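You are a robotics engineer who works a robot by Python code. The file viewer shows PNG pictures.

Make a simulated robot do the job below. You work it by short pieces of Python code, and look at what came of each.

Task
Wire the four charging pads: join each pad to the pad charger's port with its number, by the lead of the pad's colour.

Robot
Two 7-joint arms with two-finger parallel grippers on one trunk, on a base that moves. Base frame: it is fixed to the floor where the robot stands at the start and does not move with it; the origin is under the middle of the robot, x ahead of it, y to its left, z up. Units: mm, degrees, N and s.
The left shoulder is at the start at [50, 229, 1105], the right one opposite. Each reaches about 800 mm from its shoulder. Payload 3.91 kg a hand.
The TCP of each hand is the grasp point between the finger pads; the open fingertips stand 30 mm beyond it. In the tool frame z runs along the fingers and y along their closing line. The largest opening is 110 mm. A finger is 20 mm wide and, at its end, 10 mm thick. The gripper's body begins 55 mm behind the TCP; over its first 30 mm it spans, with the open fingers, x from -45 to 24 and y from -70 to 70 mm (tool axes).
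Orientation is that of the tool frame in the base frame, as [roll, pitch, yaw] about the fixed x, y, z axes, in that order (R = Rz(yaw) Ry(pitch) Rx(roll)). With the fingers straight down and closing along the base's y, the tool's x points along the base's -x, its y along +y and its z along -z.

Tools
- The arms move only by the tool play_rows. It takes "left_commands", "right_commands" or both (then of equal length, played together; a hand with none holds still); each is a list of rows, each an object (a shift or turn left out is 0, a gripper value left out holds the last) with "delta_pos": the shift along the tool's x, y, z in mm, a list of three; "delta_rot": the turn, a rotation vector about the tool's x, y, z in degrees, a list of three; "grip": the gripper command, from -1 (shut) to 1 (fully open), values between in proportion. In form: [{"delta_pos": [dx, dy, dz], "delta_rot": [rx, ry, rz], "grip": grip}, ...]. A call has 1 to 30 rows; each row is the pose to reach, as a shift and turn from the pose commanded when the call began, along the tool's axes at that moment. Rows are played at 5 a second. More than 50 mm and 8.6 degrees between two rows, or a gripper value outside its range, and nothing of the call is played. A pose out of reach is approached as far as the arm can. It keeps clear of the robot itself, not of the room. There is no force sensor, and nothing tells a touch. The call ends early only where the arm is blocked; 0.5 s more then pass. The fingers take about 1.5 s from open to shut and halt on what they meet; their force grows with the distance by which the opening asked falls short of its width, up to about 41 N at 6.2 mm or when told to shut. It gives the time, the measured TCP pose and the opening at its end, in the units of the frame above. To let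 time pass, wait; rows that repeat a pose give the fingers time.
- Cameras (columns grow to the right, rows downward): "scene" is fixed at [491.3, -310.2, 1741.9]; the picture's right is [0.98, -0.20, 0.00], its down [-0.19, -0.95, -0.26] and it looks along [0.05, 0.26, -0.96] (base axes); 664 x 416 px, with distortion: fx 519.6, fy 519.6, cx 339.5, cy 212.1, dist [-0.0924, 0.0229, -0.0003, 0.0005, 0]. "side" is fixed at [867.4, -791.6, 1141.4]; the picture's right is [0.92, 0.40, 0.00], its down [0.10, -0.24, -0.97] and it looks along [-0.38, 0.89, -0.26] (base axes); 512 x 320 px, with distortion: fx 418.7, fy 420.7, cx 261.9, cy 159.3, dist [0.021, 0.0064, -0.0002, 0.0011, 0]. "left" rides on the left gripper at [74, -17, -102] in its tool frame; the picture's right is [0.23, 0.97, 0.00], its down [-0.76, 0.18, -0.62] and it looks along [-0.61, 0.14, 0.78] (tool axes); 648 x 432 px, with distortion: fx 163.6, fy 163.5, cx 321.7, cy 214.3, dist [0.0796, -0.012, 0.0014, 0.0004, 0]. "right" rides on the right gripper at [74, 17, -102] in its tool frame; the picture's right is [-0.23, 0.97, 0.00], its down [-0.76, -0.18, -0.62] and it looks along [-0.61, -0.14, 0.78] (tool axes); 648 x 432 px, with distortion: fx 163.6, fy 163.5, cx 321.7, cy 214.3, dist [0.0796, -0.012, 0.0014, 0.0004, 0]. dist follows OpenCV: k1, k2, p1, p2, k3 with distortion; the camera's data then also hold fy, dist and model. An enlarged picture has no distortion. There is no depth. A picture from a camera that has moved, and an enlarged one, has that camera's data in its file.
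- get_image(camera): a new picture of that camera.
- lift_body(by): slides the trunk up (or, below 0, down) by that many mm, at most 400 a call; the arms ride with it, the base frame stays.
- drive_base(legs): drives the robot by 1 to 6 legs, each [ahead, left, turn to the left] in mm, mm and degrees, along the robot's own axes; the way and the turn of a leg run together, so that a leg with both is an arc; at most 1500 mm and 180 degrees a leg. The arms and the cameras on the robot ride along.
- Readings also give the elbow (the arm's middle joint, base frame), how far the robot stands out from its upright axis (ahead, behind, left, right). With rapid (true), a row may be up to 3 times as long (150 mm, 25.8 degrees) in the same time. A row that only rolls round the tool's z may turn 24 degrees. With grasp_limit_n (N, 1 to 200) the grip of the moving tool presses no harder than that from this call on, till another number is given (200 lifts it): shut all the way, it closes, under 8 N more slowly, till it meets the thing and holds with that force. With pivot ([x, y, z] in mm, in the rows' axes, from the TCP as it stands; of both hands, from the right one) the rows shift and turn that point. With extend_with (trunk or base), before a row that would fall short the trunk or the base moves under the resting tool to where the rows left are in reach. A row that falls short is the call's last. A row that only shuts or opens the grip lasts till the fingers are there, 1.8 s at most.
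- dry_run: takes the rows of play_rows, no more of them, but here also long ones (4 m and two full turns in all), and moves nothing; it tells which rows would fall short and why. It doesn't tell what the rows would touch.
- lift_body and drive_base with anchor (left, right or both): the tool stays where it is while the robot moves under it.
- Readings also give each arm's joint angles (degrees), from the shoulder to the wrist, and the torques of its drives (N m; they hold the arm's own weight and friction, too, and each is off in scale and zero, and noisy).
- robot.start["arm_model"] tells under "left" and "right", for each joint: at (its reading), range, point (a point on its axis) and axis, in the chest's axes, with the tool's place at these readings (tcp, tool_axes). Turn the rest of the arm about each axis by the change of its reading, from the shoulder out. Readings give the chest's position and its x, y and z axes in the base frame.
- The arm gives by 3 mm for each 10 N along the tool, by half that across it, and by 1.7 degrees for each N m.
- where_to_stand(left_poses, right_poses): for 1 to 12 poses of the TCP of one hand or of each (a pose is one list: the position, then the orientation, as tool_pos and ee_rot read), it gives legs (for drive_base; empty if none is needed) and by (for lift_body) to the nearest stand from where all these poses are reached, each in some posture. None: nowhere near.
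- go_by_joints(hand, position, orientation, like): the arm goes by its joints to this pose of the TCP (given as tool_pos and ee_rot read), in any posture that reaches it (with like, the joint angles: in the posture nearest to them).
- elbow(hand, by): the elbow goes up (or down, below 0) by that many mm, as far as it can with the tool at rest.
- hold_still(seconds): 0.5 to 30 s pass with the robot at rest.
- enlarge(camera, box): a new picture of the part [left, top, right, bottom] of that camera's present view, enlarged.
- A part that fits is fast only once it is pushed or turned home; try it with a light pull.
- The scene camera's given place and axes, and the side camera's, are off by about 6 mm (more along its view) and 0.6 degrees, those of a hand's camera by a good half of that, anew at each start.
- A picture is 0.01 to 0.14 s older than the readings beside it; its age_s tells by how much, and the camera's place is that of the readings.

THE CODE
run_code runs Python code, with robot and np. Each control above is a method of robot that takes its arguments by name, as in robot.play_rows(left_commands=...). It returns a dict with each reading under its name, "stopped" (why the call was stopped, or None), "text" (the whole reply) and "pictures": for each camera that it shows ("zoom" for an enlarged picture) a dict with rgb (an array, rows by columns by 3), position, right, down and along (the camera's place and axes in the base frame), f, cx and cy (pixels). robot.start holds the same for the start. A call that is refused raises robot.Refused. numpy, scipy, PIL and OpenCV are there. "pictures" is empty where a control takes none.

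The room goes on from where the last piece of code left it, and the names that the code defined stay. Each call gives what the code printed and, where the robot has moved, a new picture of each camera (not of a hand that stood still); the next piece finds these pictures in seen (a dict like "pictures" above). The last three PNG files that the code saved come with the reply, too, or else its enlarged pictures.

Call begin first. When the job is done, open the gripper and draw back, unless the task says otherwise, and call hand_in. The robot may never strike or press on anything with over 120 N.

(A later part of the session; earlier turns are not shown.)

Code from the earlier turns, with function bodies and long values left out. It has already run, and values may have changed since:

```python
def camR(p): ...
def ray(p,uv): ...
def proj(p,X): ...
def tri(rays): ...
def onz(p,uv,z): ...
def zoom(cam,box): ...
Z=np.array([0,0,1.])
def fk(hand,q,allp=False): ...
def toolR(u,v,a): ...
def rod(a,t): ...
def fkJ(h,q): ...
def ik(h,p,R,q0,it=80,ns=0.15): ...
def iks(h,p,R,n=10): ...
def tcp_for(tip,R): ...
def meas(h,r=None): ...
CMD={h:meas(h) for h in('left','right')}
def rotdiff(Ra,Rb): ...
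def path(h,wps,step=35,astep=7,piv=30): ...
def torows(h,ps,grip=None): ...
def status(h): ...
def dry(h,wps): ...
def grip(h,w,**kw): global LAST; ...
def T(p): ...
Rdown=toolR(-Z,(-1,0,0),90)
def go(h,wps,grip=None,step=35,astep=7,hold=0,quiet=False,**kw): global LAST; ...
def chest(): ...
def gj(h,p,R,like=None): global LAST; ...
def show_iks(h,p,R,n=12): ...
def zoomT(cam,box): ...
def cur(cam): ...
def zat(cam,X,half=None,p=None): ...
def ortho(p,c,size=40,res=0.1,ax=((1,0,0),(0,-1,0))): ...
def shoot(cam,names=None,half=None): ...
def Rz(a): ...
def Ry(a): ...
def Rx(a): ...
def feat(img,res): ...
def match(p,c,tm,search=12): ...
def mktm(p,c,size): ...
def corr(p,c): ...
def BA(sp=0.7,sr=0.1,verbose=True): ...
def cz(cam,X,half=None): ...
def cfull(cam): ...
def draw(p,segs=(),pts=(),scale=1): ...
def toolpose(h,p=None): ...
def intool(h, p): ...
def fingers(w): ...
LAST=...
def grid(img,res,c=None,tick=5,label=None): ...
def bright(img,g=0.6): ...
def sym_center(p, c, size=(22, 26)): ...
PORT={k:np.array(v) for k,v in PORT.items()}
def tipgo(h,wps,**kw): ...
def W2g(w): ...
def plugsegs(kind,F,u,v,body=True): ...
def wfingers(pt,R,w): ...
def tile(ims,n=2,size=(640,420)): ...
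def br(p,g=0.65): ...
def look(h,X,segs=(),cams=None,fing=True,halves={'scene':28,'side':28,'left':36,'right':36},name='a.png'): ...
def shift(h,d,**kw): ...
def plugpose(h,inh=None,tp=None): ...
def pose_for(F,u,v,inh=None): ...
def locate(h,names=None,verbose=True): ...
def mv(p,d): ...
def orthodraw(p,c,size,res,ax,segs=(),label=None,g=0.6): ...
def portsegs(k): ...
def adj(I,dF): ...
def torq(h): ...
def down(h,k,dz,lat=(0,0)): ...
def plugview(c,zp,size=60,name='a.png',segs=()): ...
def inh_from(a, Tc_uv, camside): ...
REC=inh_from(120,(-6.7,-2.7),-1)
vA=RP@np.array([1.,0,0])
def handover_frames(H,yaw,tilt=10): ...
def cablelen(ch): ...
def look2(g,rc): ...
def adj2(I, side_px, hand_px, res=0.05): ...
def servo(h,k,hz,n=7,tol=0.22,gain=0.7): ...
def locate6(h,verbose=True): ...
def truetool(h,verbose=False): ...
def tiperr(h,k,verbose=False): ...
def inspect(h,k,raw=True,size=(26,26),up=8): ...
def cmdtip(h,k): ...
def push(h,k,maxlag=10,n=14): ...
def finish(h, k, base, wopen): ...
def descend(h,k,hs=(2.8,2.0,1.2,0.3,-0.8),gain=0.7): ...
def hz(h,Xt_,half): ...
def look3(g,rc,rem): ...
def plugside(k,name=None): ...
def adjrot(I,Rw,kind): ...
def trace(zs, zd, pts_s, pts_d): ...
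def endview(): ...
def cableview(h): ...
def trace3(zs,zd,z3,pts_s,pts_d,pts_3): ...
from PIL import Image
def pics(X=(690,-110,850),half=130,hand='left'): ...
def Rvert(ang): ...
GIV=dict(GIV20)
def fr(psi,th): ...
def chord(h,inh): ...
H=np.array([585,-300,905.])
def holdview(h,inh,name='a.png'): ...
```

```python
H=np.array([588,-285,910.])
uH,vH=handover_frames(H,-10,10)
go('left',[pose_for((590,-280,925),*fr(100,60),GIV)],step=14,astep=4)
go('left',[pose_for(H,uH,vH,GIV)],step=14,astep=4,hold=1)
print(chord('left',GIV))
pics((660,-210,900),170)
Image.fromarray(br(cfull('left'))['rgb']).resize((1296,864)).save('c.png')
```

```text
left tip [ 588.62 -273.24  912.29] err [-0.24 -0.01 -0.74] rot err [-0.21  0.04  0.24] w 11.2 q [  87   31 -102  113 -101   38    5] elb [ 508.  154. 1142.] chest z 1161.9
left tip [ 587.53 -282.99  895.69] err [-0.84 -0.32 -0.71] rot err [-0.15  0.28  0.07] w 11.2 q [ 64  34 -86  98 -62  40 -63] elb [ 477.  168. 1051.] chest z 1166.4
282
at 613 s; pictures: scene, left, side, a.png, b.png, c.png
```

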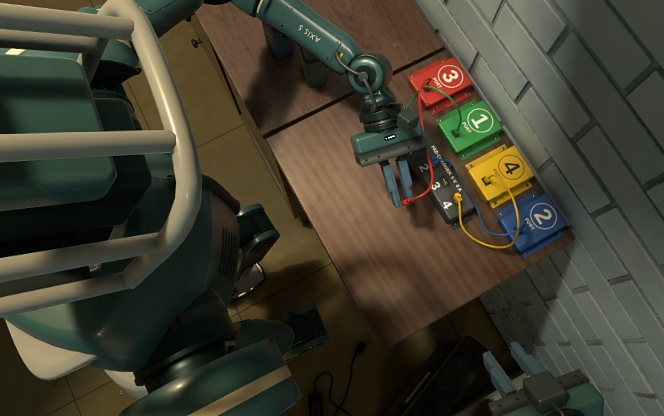

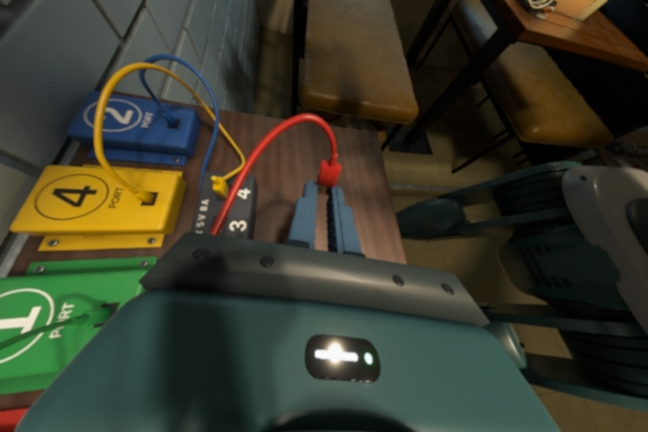

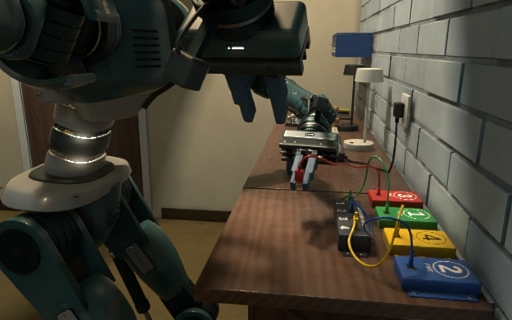

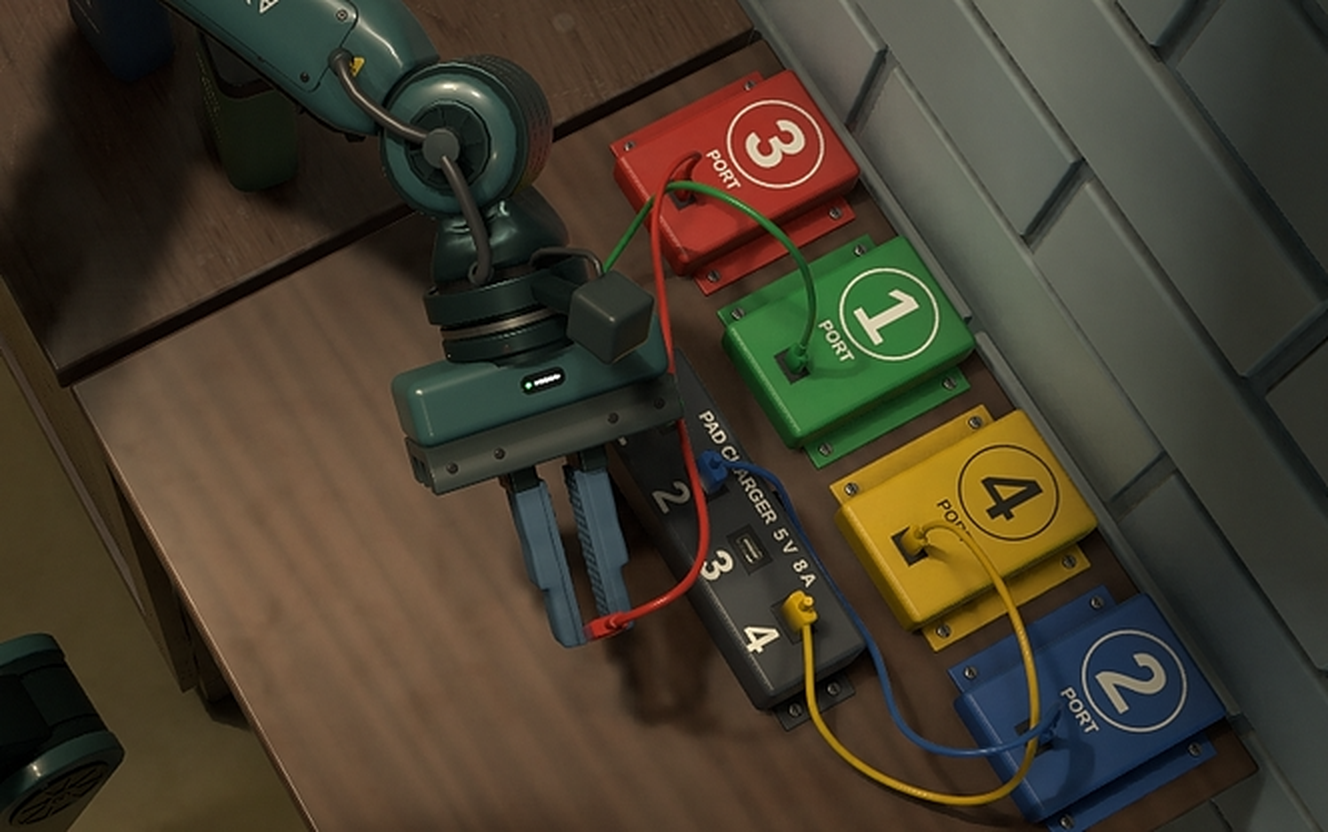

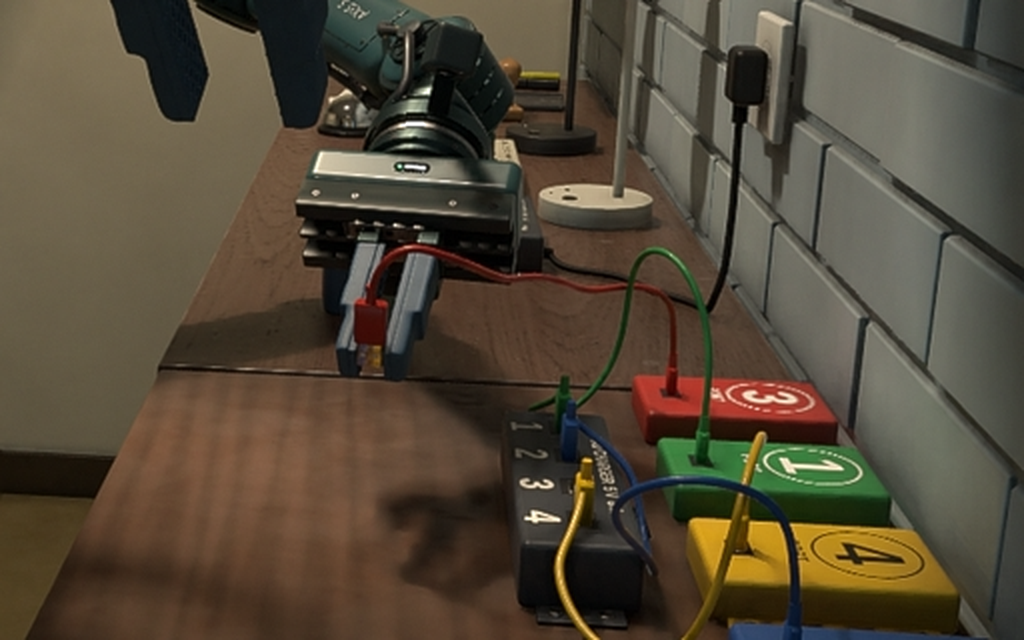

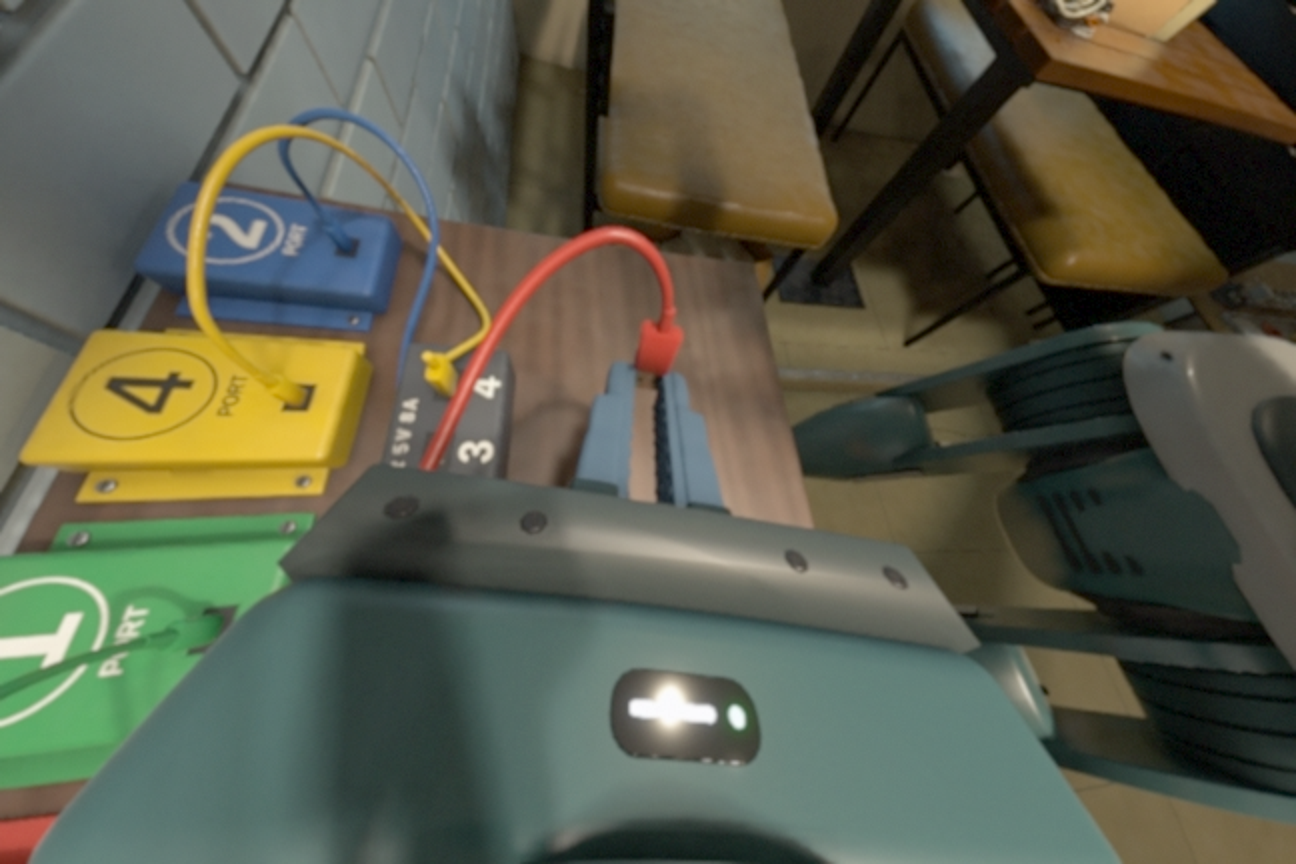

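```python
F_,u_,v_=plugpose('left',GIV)
pR,RR=pose_for(H+[-0.3,0,-0.5],uH,vH,REC)
print(F_,u_,v_)
go('right',[(pR-130*RR[:,2],RR),(pR-50*RR[:,2],RR)],step=25)
go('right',[(pR-15*RR[:,2],RR)],step=9,hold=2)
_=look3('left','right',15)
```

```text
[ 587.96 -284.35  907.86] [ 0.03  0.17 -0.99] [0.17 0.97 0.17]
right tip [ 583.45 -319.15  952.45] err [ 1.94  1.24 -1.51] rot err [ 0.09 -0.09 -0.06] w 26.4 q [ 54  58 -57 124  91 -64 -23] elb [ 386. -699. 1068.] chest z 1162.1
right tip [ 585.69 -296.45  927.05] err [ 0.27  1.78 -0.1 ] rot err [ 0.09 -0.09 -0.06] w 26.4 q [ 52  54 -60 122  85 -62 -21] elb [ 397. -688. 1050.] chest z 1162.0
at 622 s; pictures: scene, right, side, a.png
```

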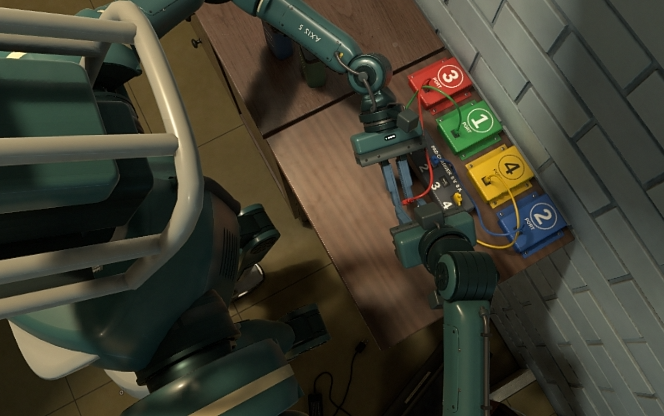

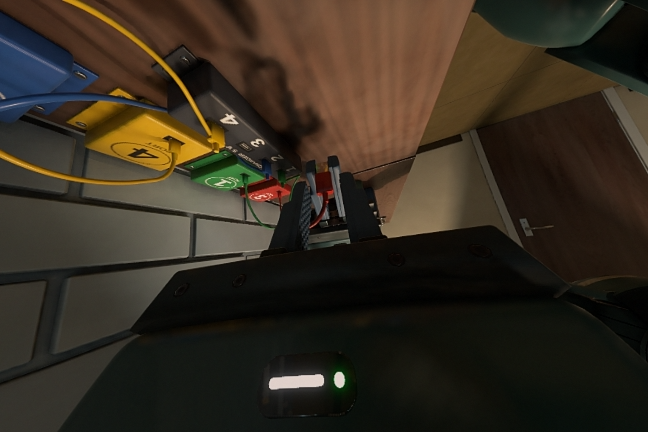

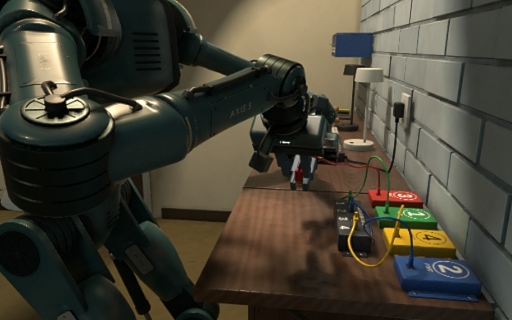

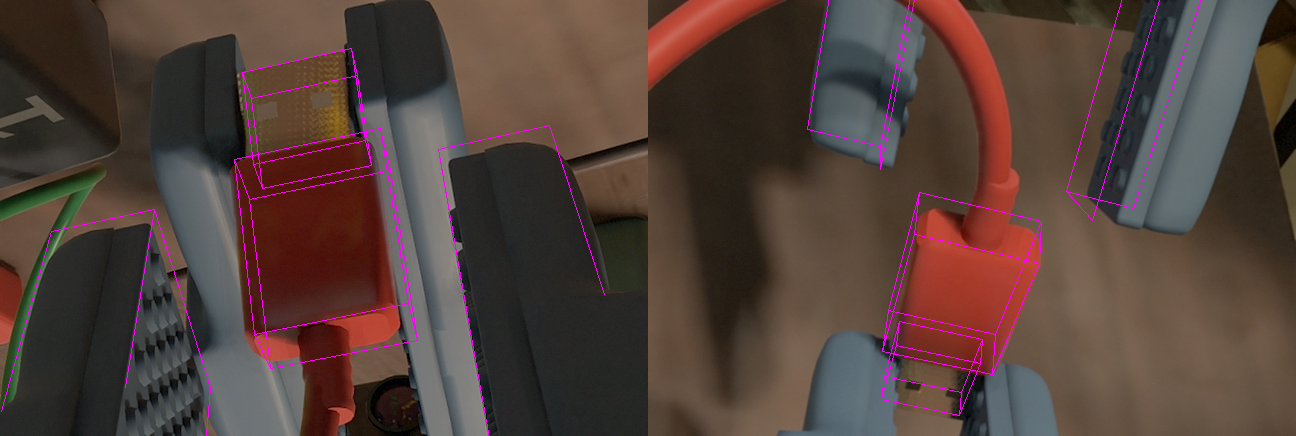

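```python
pR=pR+1.0*np.array([0.98,-0.17,0])
go('right',[(pR,RR)],step=5,hold=2)
grip('right',21)
_=look3('left','right',0)
```

```text
right tip [ 589.97 -289.37  916.25] err [ 1.9  -0.47  0.59] rot err [ 0.09 -0.09 -0.06] w 26.4 q [ 52  52 -61 121  83 -62 -21] elb [ 403. -682. 1044.] chest z 1162.0
right width 21.3 None
at 628 s; pictures: scene, right, side, a.png
```

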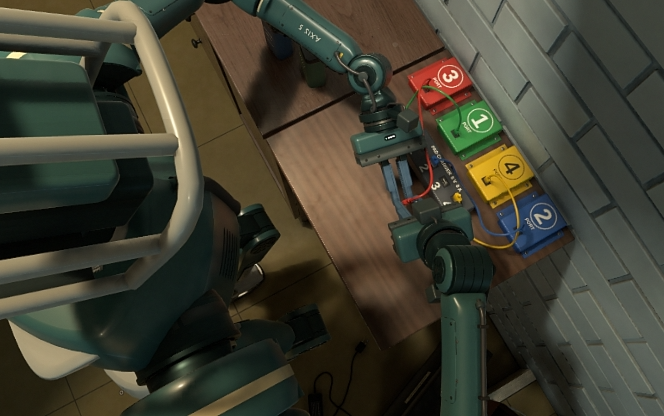

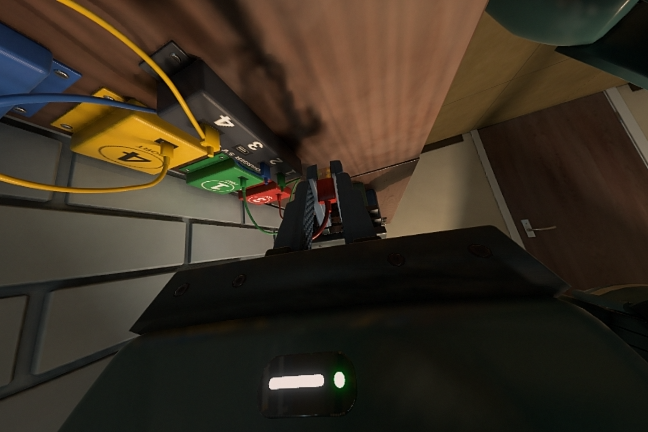

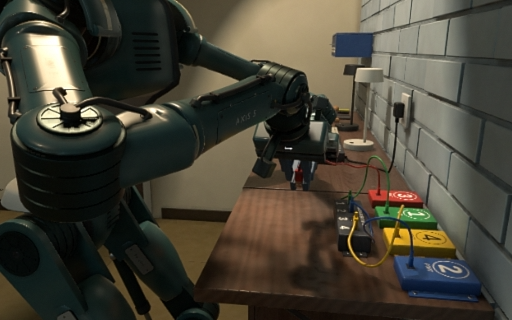

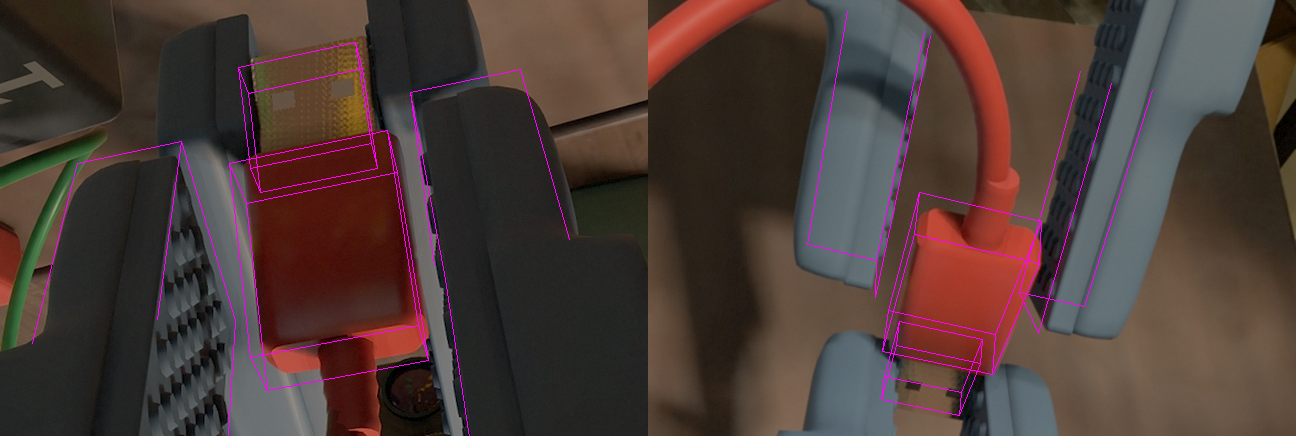

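```python
shift('right',(-0.3,0.05,0),hold=1)
grip('right',0)
if LAST['right_width']>12.5:
    grip('left',24)
    pL,RL=CMD['left']
    go('left',[(pL-22*RL[:,2],RL)],step=6)
INH=dict(REC);INH['F']=REC['F']+np.array([-0.3,0.3,1.0])
holdview('right',INH)
```

```text
right tip [ 589.95 -289.47  916.25] err [ 2.17 -0.61  0.59] rot err [ 0.09 -0.09 -0.06] w 21.3 q [ 52  52 -61 121  83 -62 -21] elb [ 403. -682. 1044.] chest z 1162.0
right width 14.2 None
left width 24.3 None
left tip [ 591.72 -264.8   905.65] err [-0.02 -0.91 -1.71] rot err [-0.06  0.21  0.15] w 24.3 q [ 66  37 -85 100 -60  42 -63] elb [ 475.  182. 1058.] chest z 1162.0
at 635 s; pictures: scene, right, left, side, a.png
```

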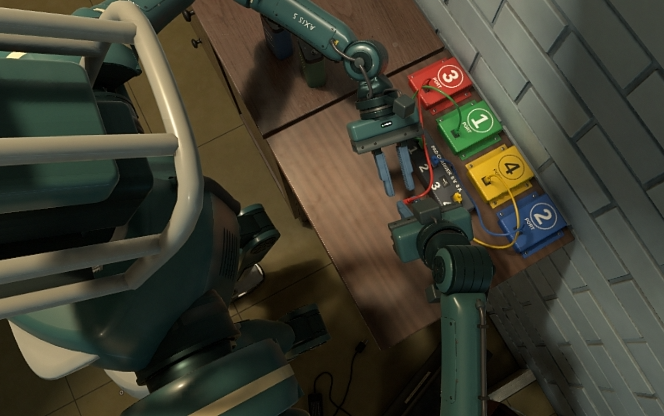

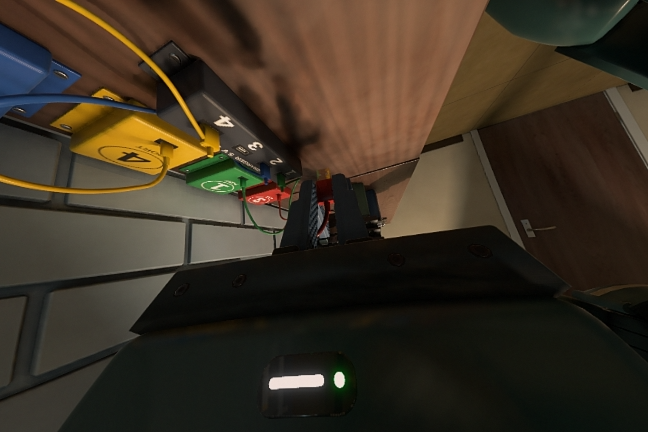

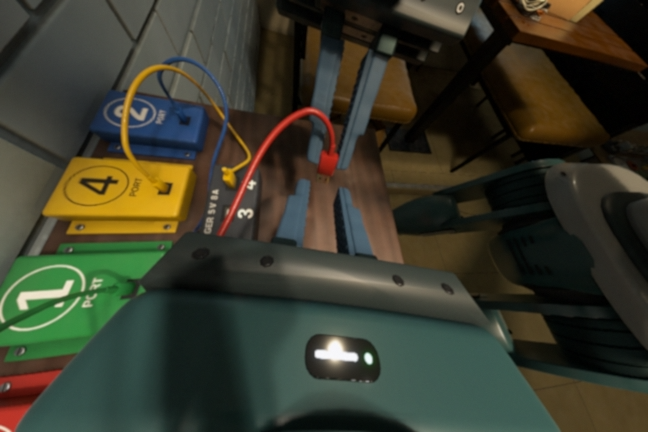

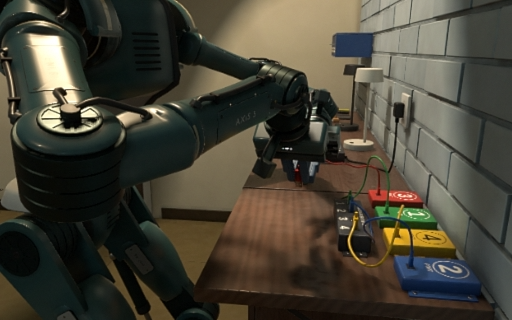

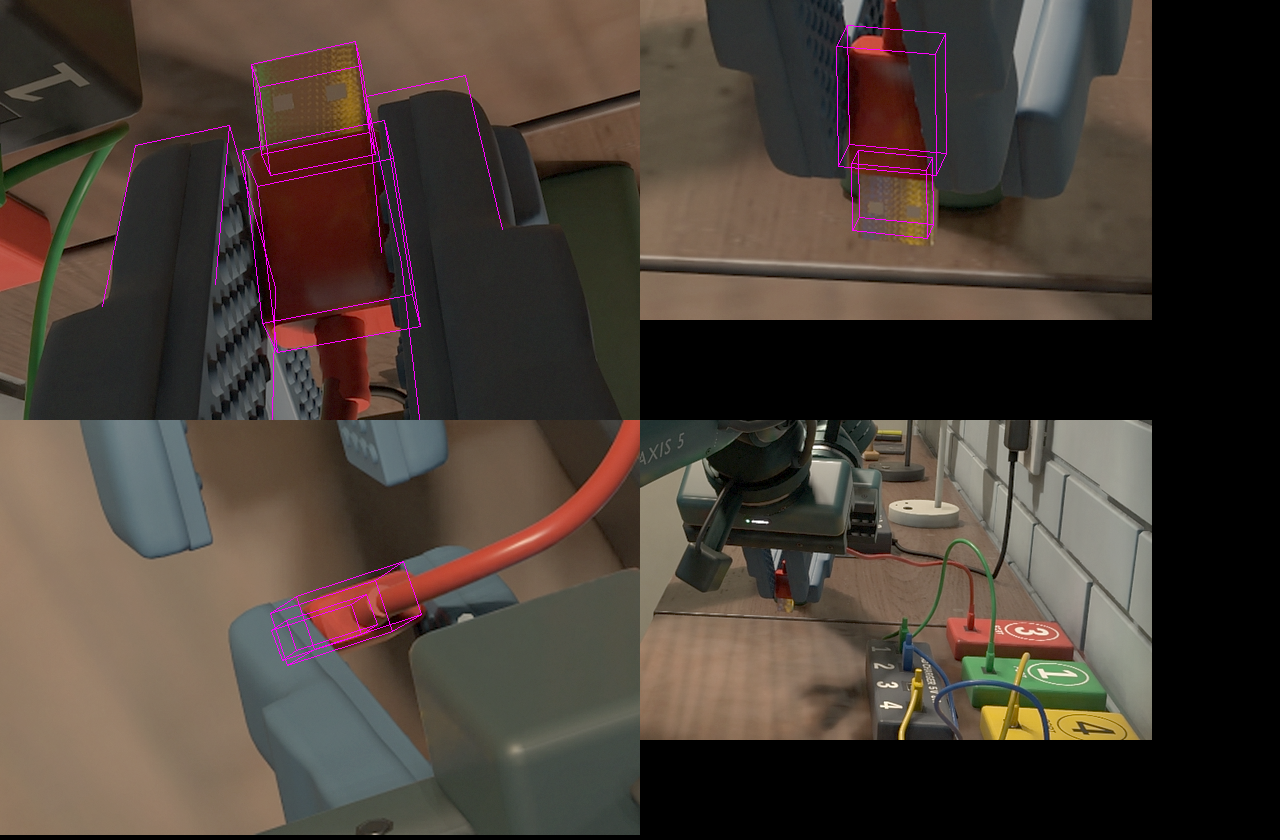

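```python
shift('left',(-40,12,15),step=14)
pL,RL=CMD['left']
go('left',[(pL+[0,30,130],RL)],step=25)
go('left',[(np.array([540,120,1090.]),Rdown)],step=25,astep=6)
pics((660,-210,900),170)
Image.fromarray(br(cfull('right'))['rgb']).resize((1296,864)).save('c.png')
```

```text
left tip [ 552.3  -252.28  921.55] err [ 0.51 -0.39 -0.81] rot err [-0.06  0.21  0.25] w 24.3 q [ 67  43 -87 111 -64  38 -57] elb [ 455.  206. 1070.] chest z 1162.0
left tip [ 549.27 -220.91 1050.8 ] err [-2.51  0.96 -1.51] rot err [0.04 0.25 0.27] w 24.3 q [ 81  49 -79 118 -55  48 -46] elb [ 451.  235. 1130.] chest z 1163.1
left tip [ 539.58  118.69 1060.1 ] err [-0.26 -1.31  0.1 ] rot err [ 0.   0.3 -0.1] w 24.3 q [  91   76  -69  119  -78  110 -134] elb [ 329.  304. 1174.] chest z 1167.7
at 643 s; pictures: scene, left, side, a.png, b.png, c.png
```

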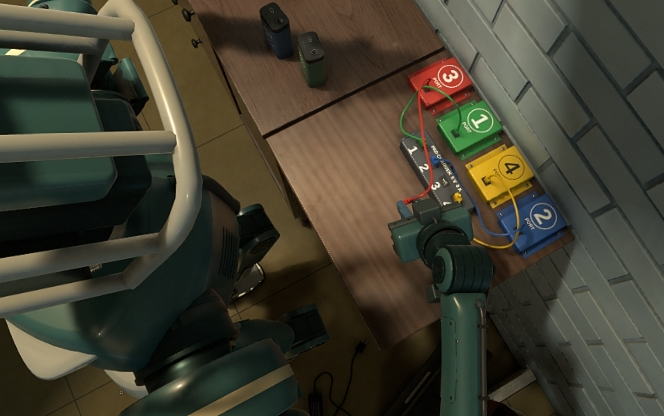

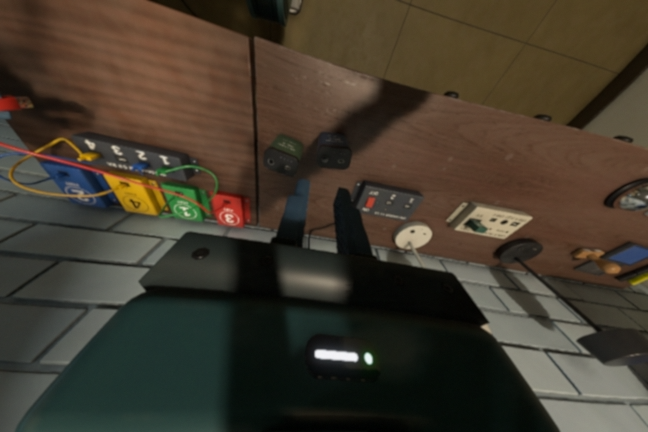

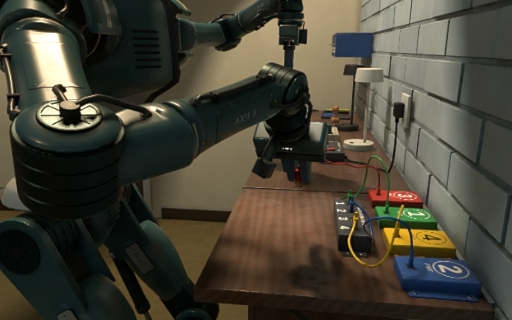

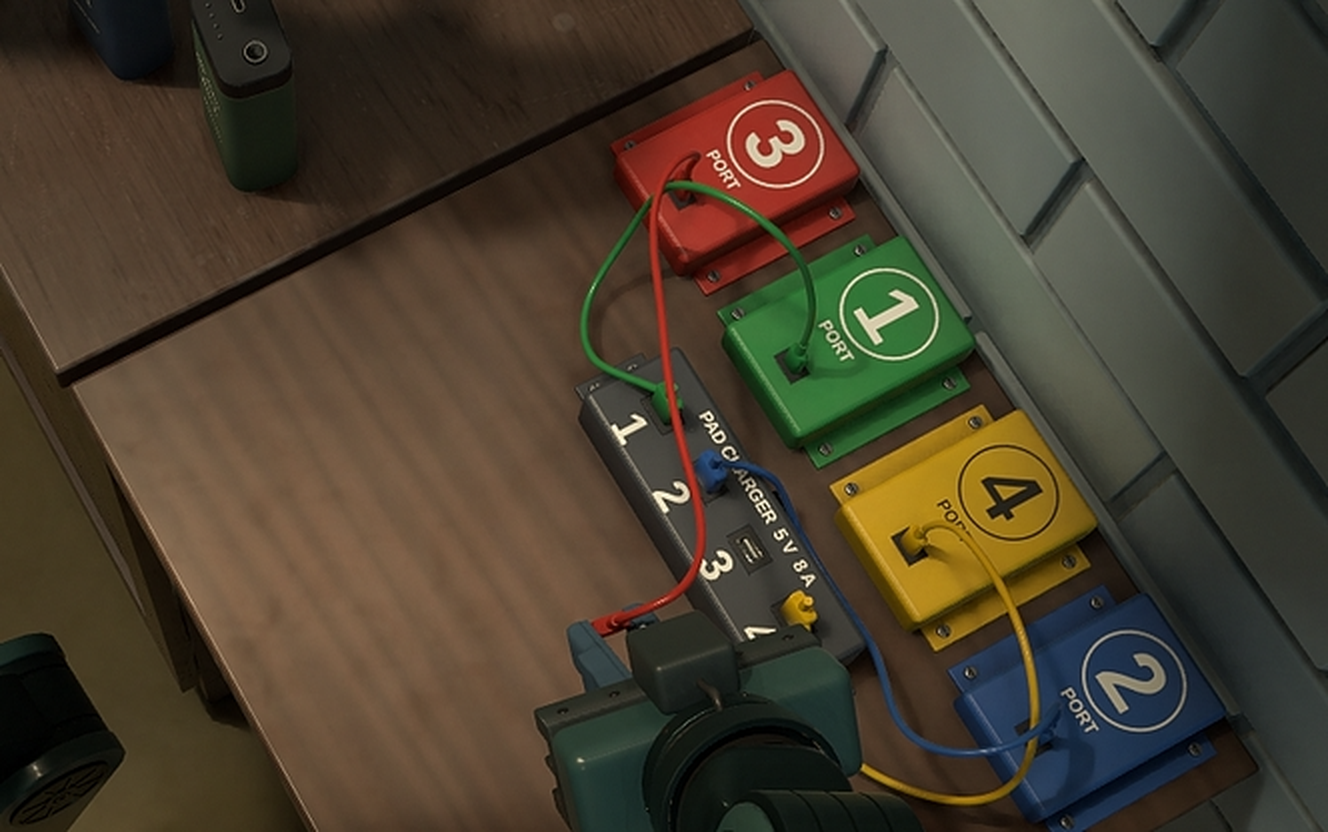

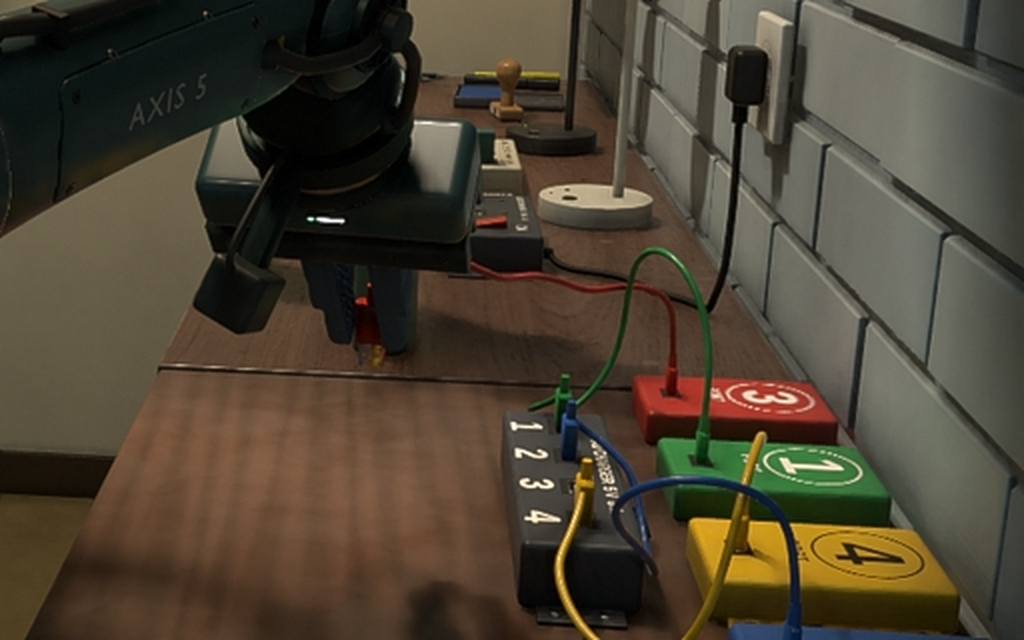

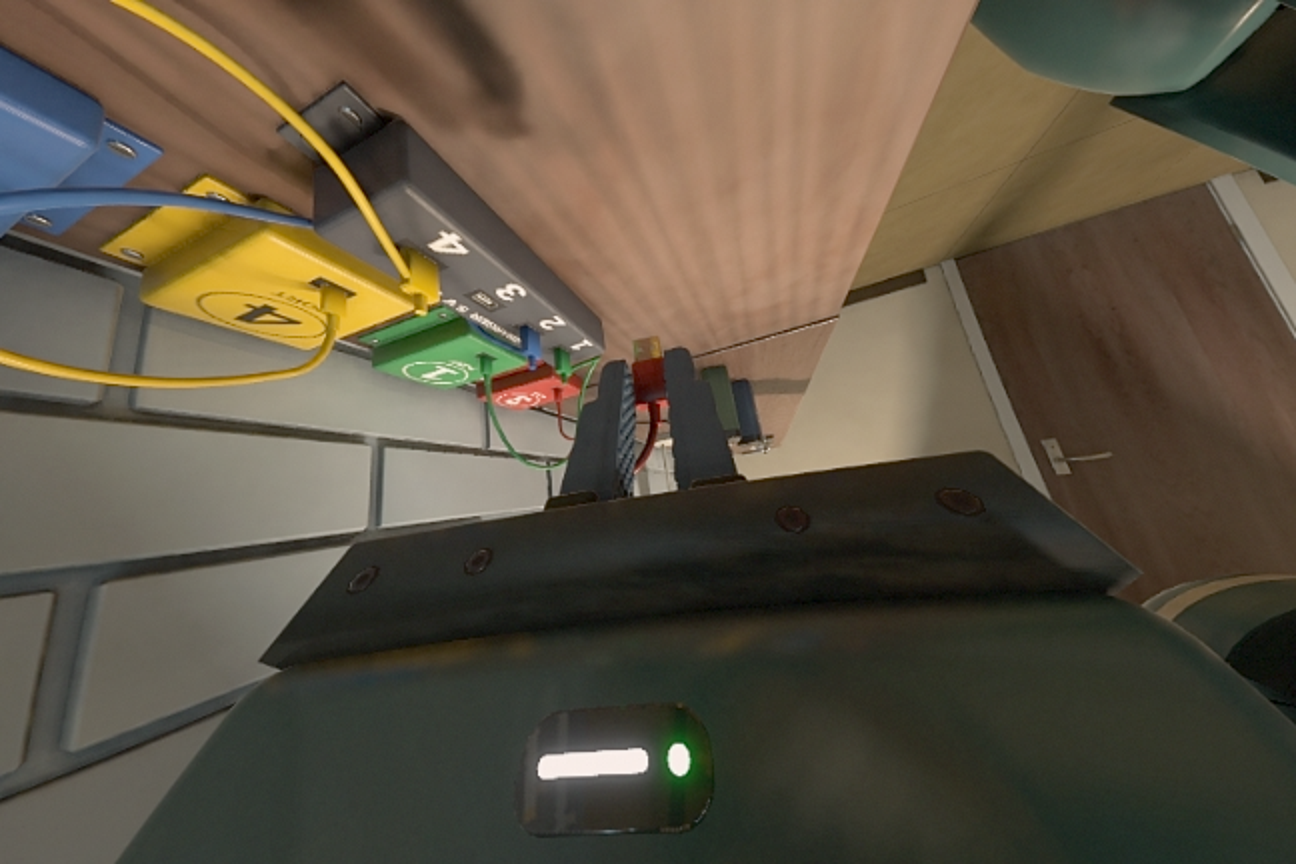

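```python
P=np.array(PORT['A3'])
go('right',[pose_for((640,-275,912),*fr(45,86),INH),pose_for((680,-270,905),-Z,vA,INH),pose_for(P+[0,0,60],-Z,vA,INH)],step=12,astep=5,hold=1)
pics((700,-210,880),140)
Image.fromarray(br(cfull('right'))['rgb']).resize((1296,864)).save('c.png')
```

```text
right tip [ 687.08 -269.36  901.2 ] err [-0.4   0.35  0.35] rot err [ 0.09 -0.3  -0.12] w 14.2 q [ 56  22 -66 108  32 -98  68] elb [ 483. -543. 1010.] chest z 1168.7
at 648 s; pictures: scene, right, side, a.png, b.png, c.png
```

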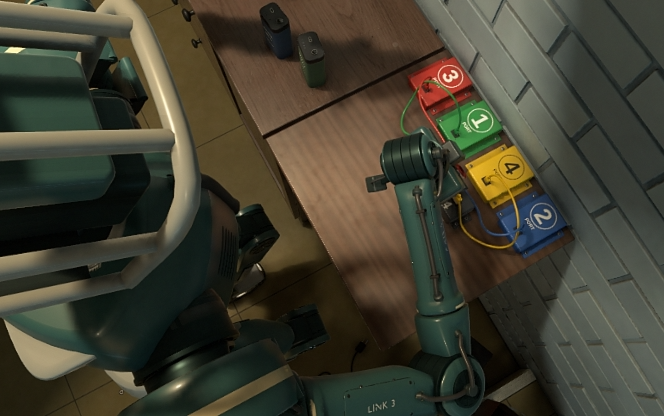

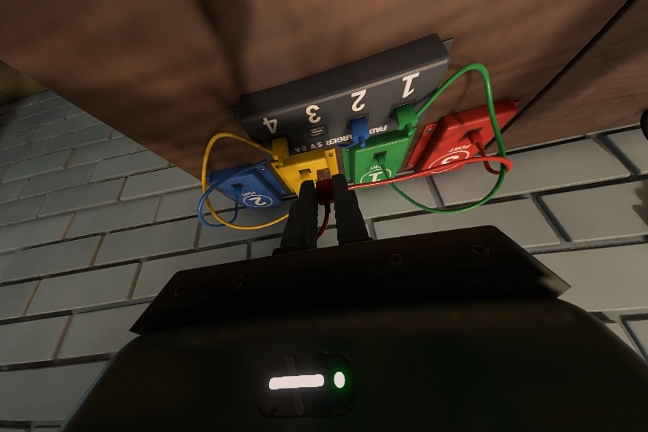

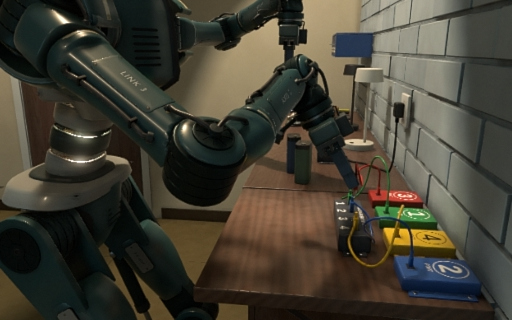

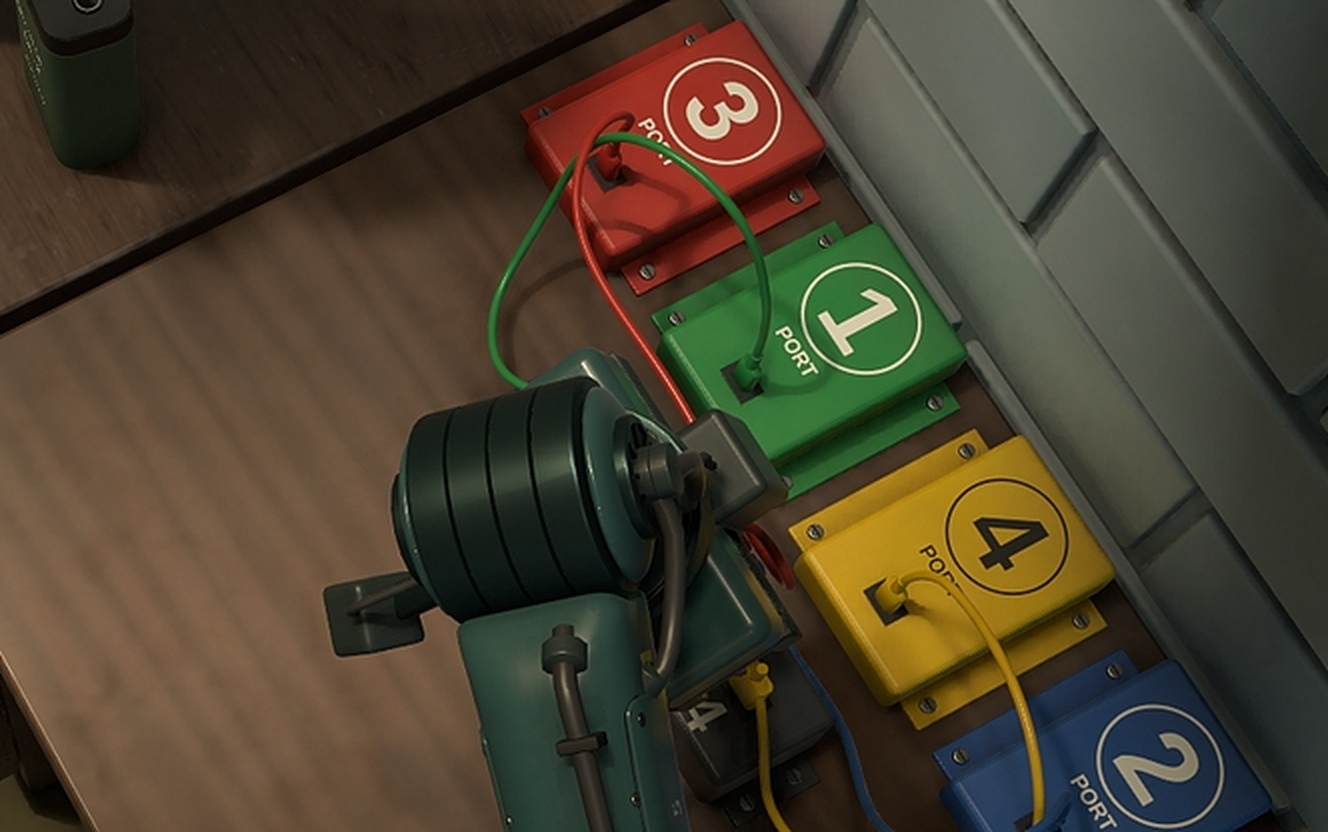

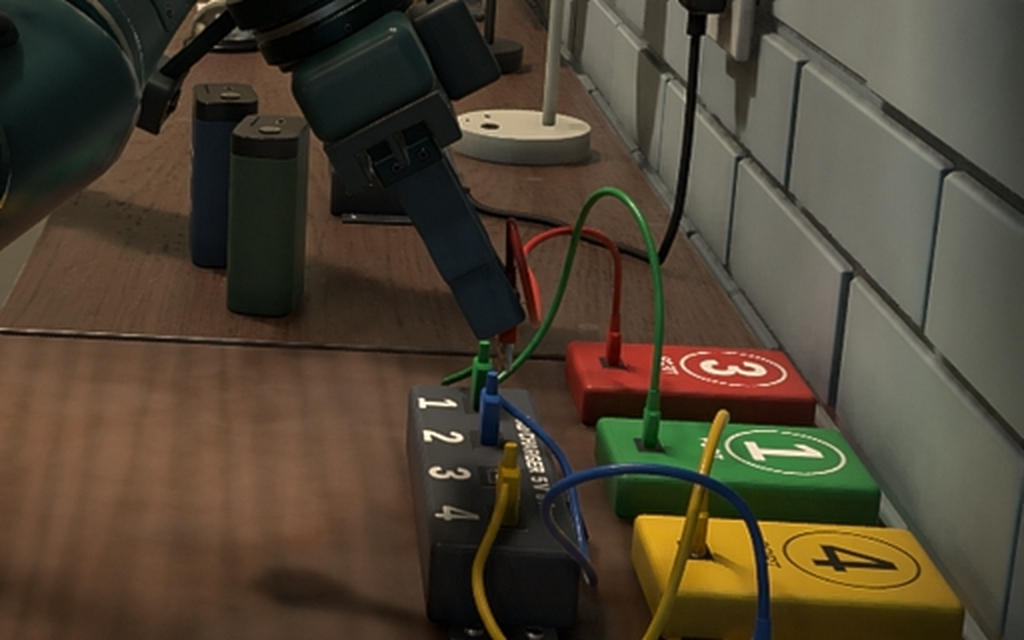

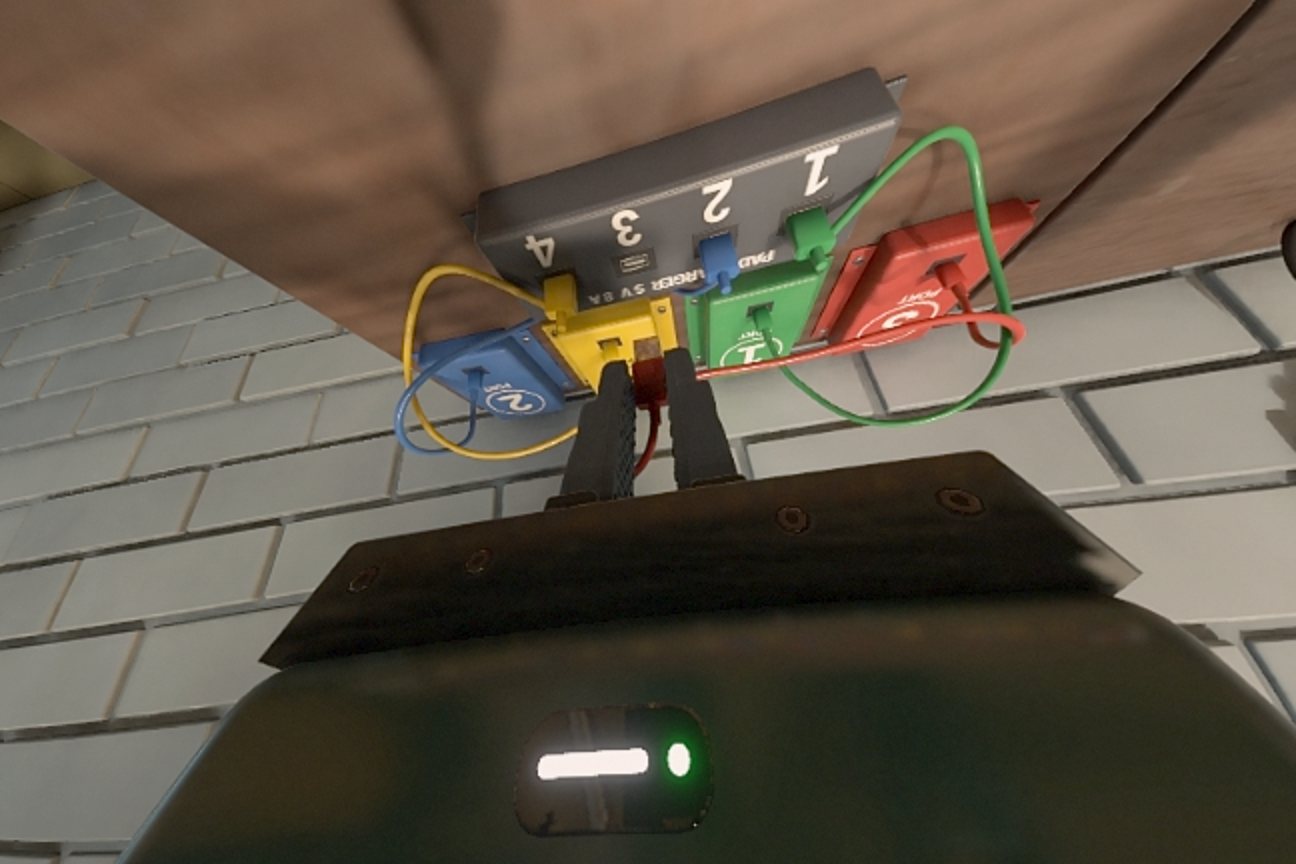

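```python
go('right',[pose_for(P+[0,0,18],-Z,vA,INH)],step=7,hold=1)
I=inspect('right','A3')
s=cz('side',np.array([700,-270,865.]),45); Image.fromarray(br(s)['rgb']).resize((1024,640),Image.LANCZOS).save('b.png')
Image.fromarray(br(hz('right',INH['F'],100))['rgb']).resize((1296,872)).save('c.png')
```

```text
right tip [ 686.59 -270.67  858.3 ] err [-0.89 -0.97 -0.55] rot err [ 0.09 -0.3  -0.12] w 14.2 q [ 52  22 -68 106  28 -92  68] elb [ 473. -546.  993.] chest z 1168.7
loc [ 0.19 -1.59 -0.17  0.01 -0.07 -0.04] [('D1', 0.01), ('D2', 0.01), ('D3', 0.02), ('D4', 0.02), ('Pr', 0.02), ('Pb', 0.01), ('Nb', 0.02), ('T4', 0.05)]
model tip - port [-0.96 -0.52  4.99] u [0.003, 0.002, -1.0] v [1.0, 0.006, 0.003]
at 650 s; pictures: scene, right, side, a.png, b.png, c.png
```

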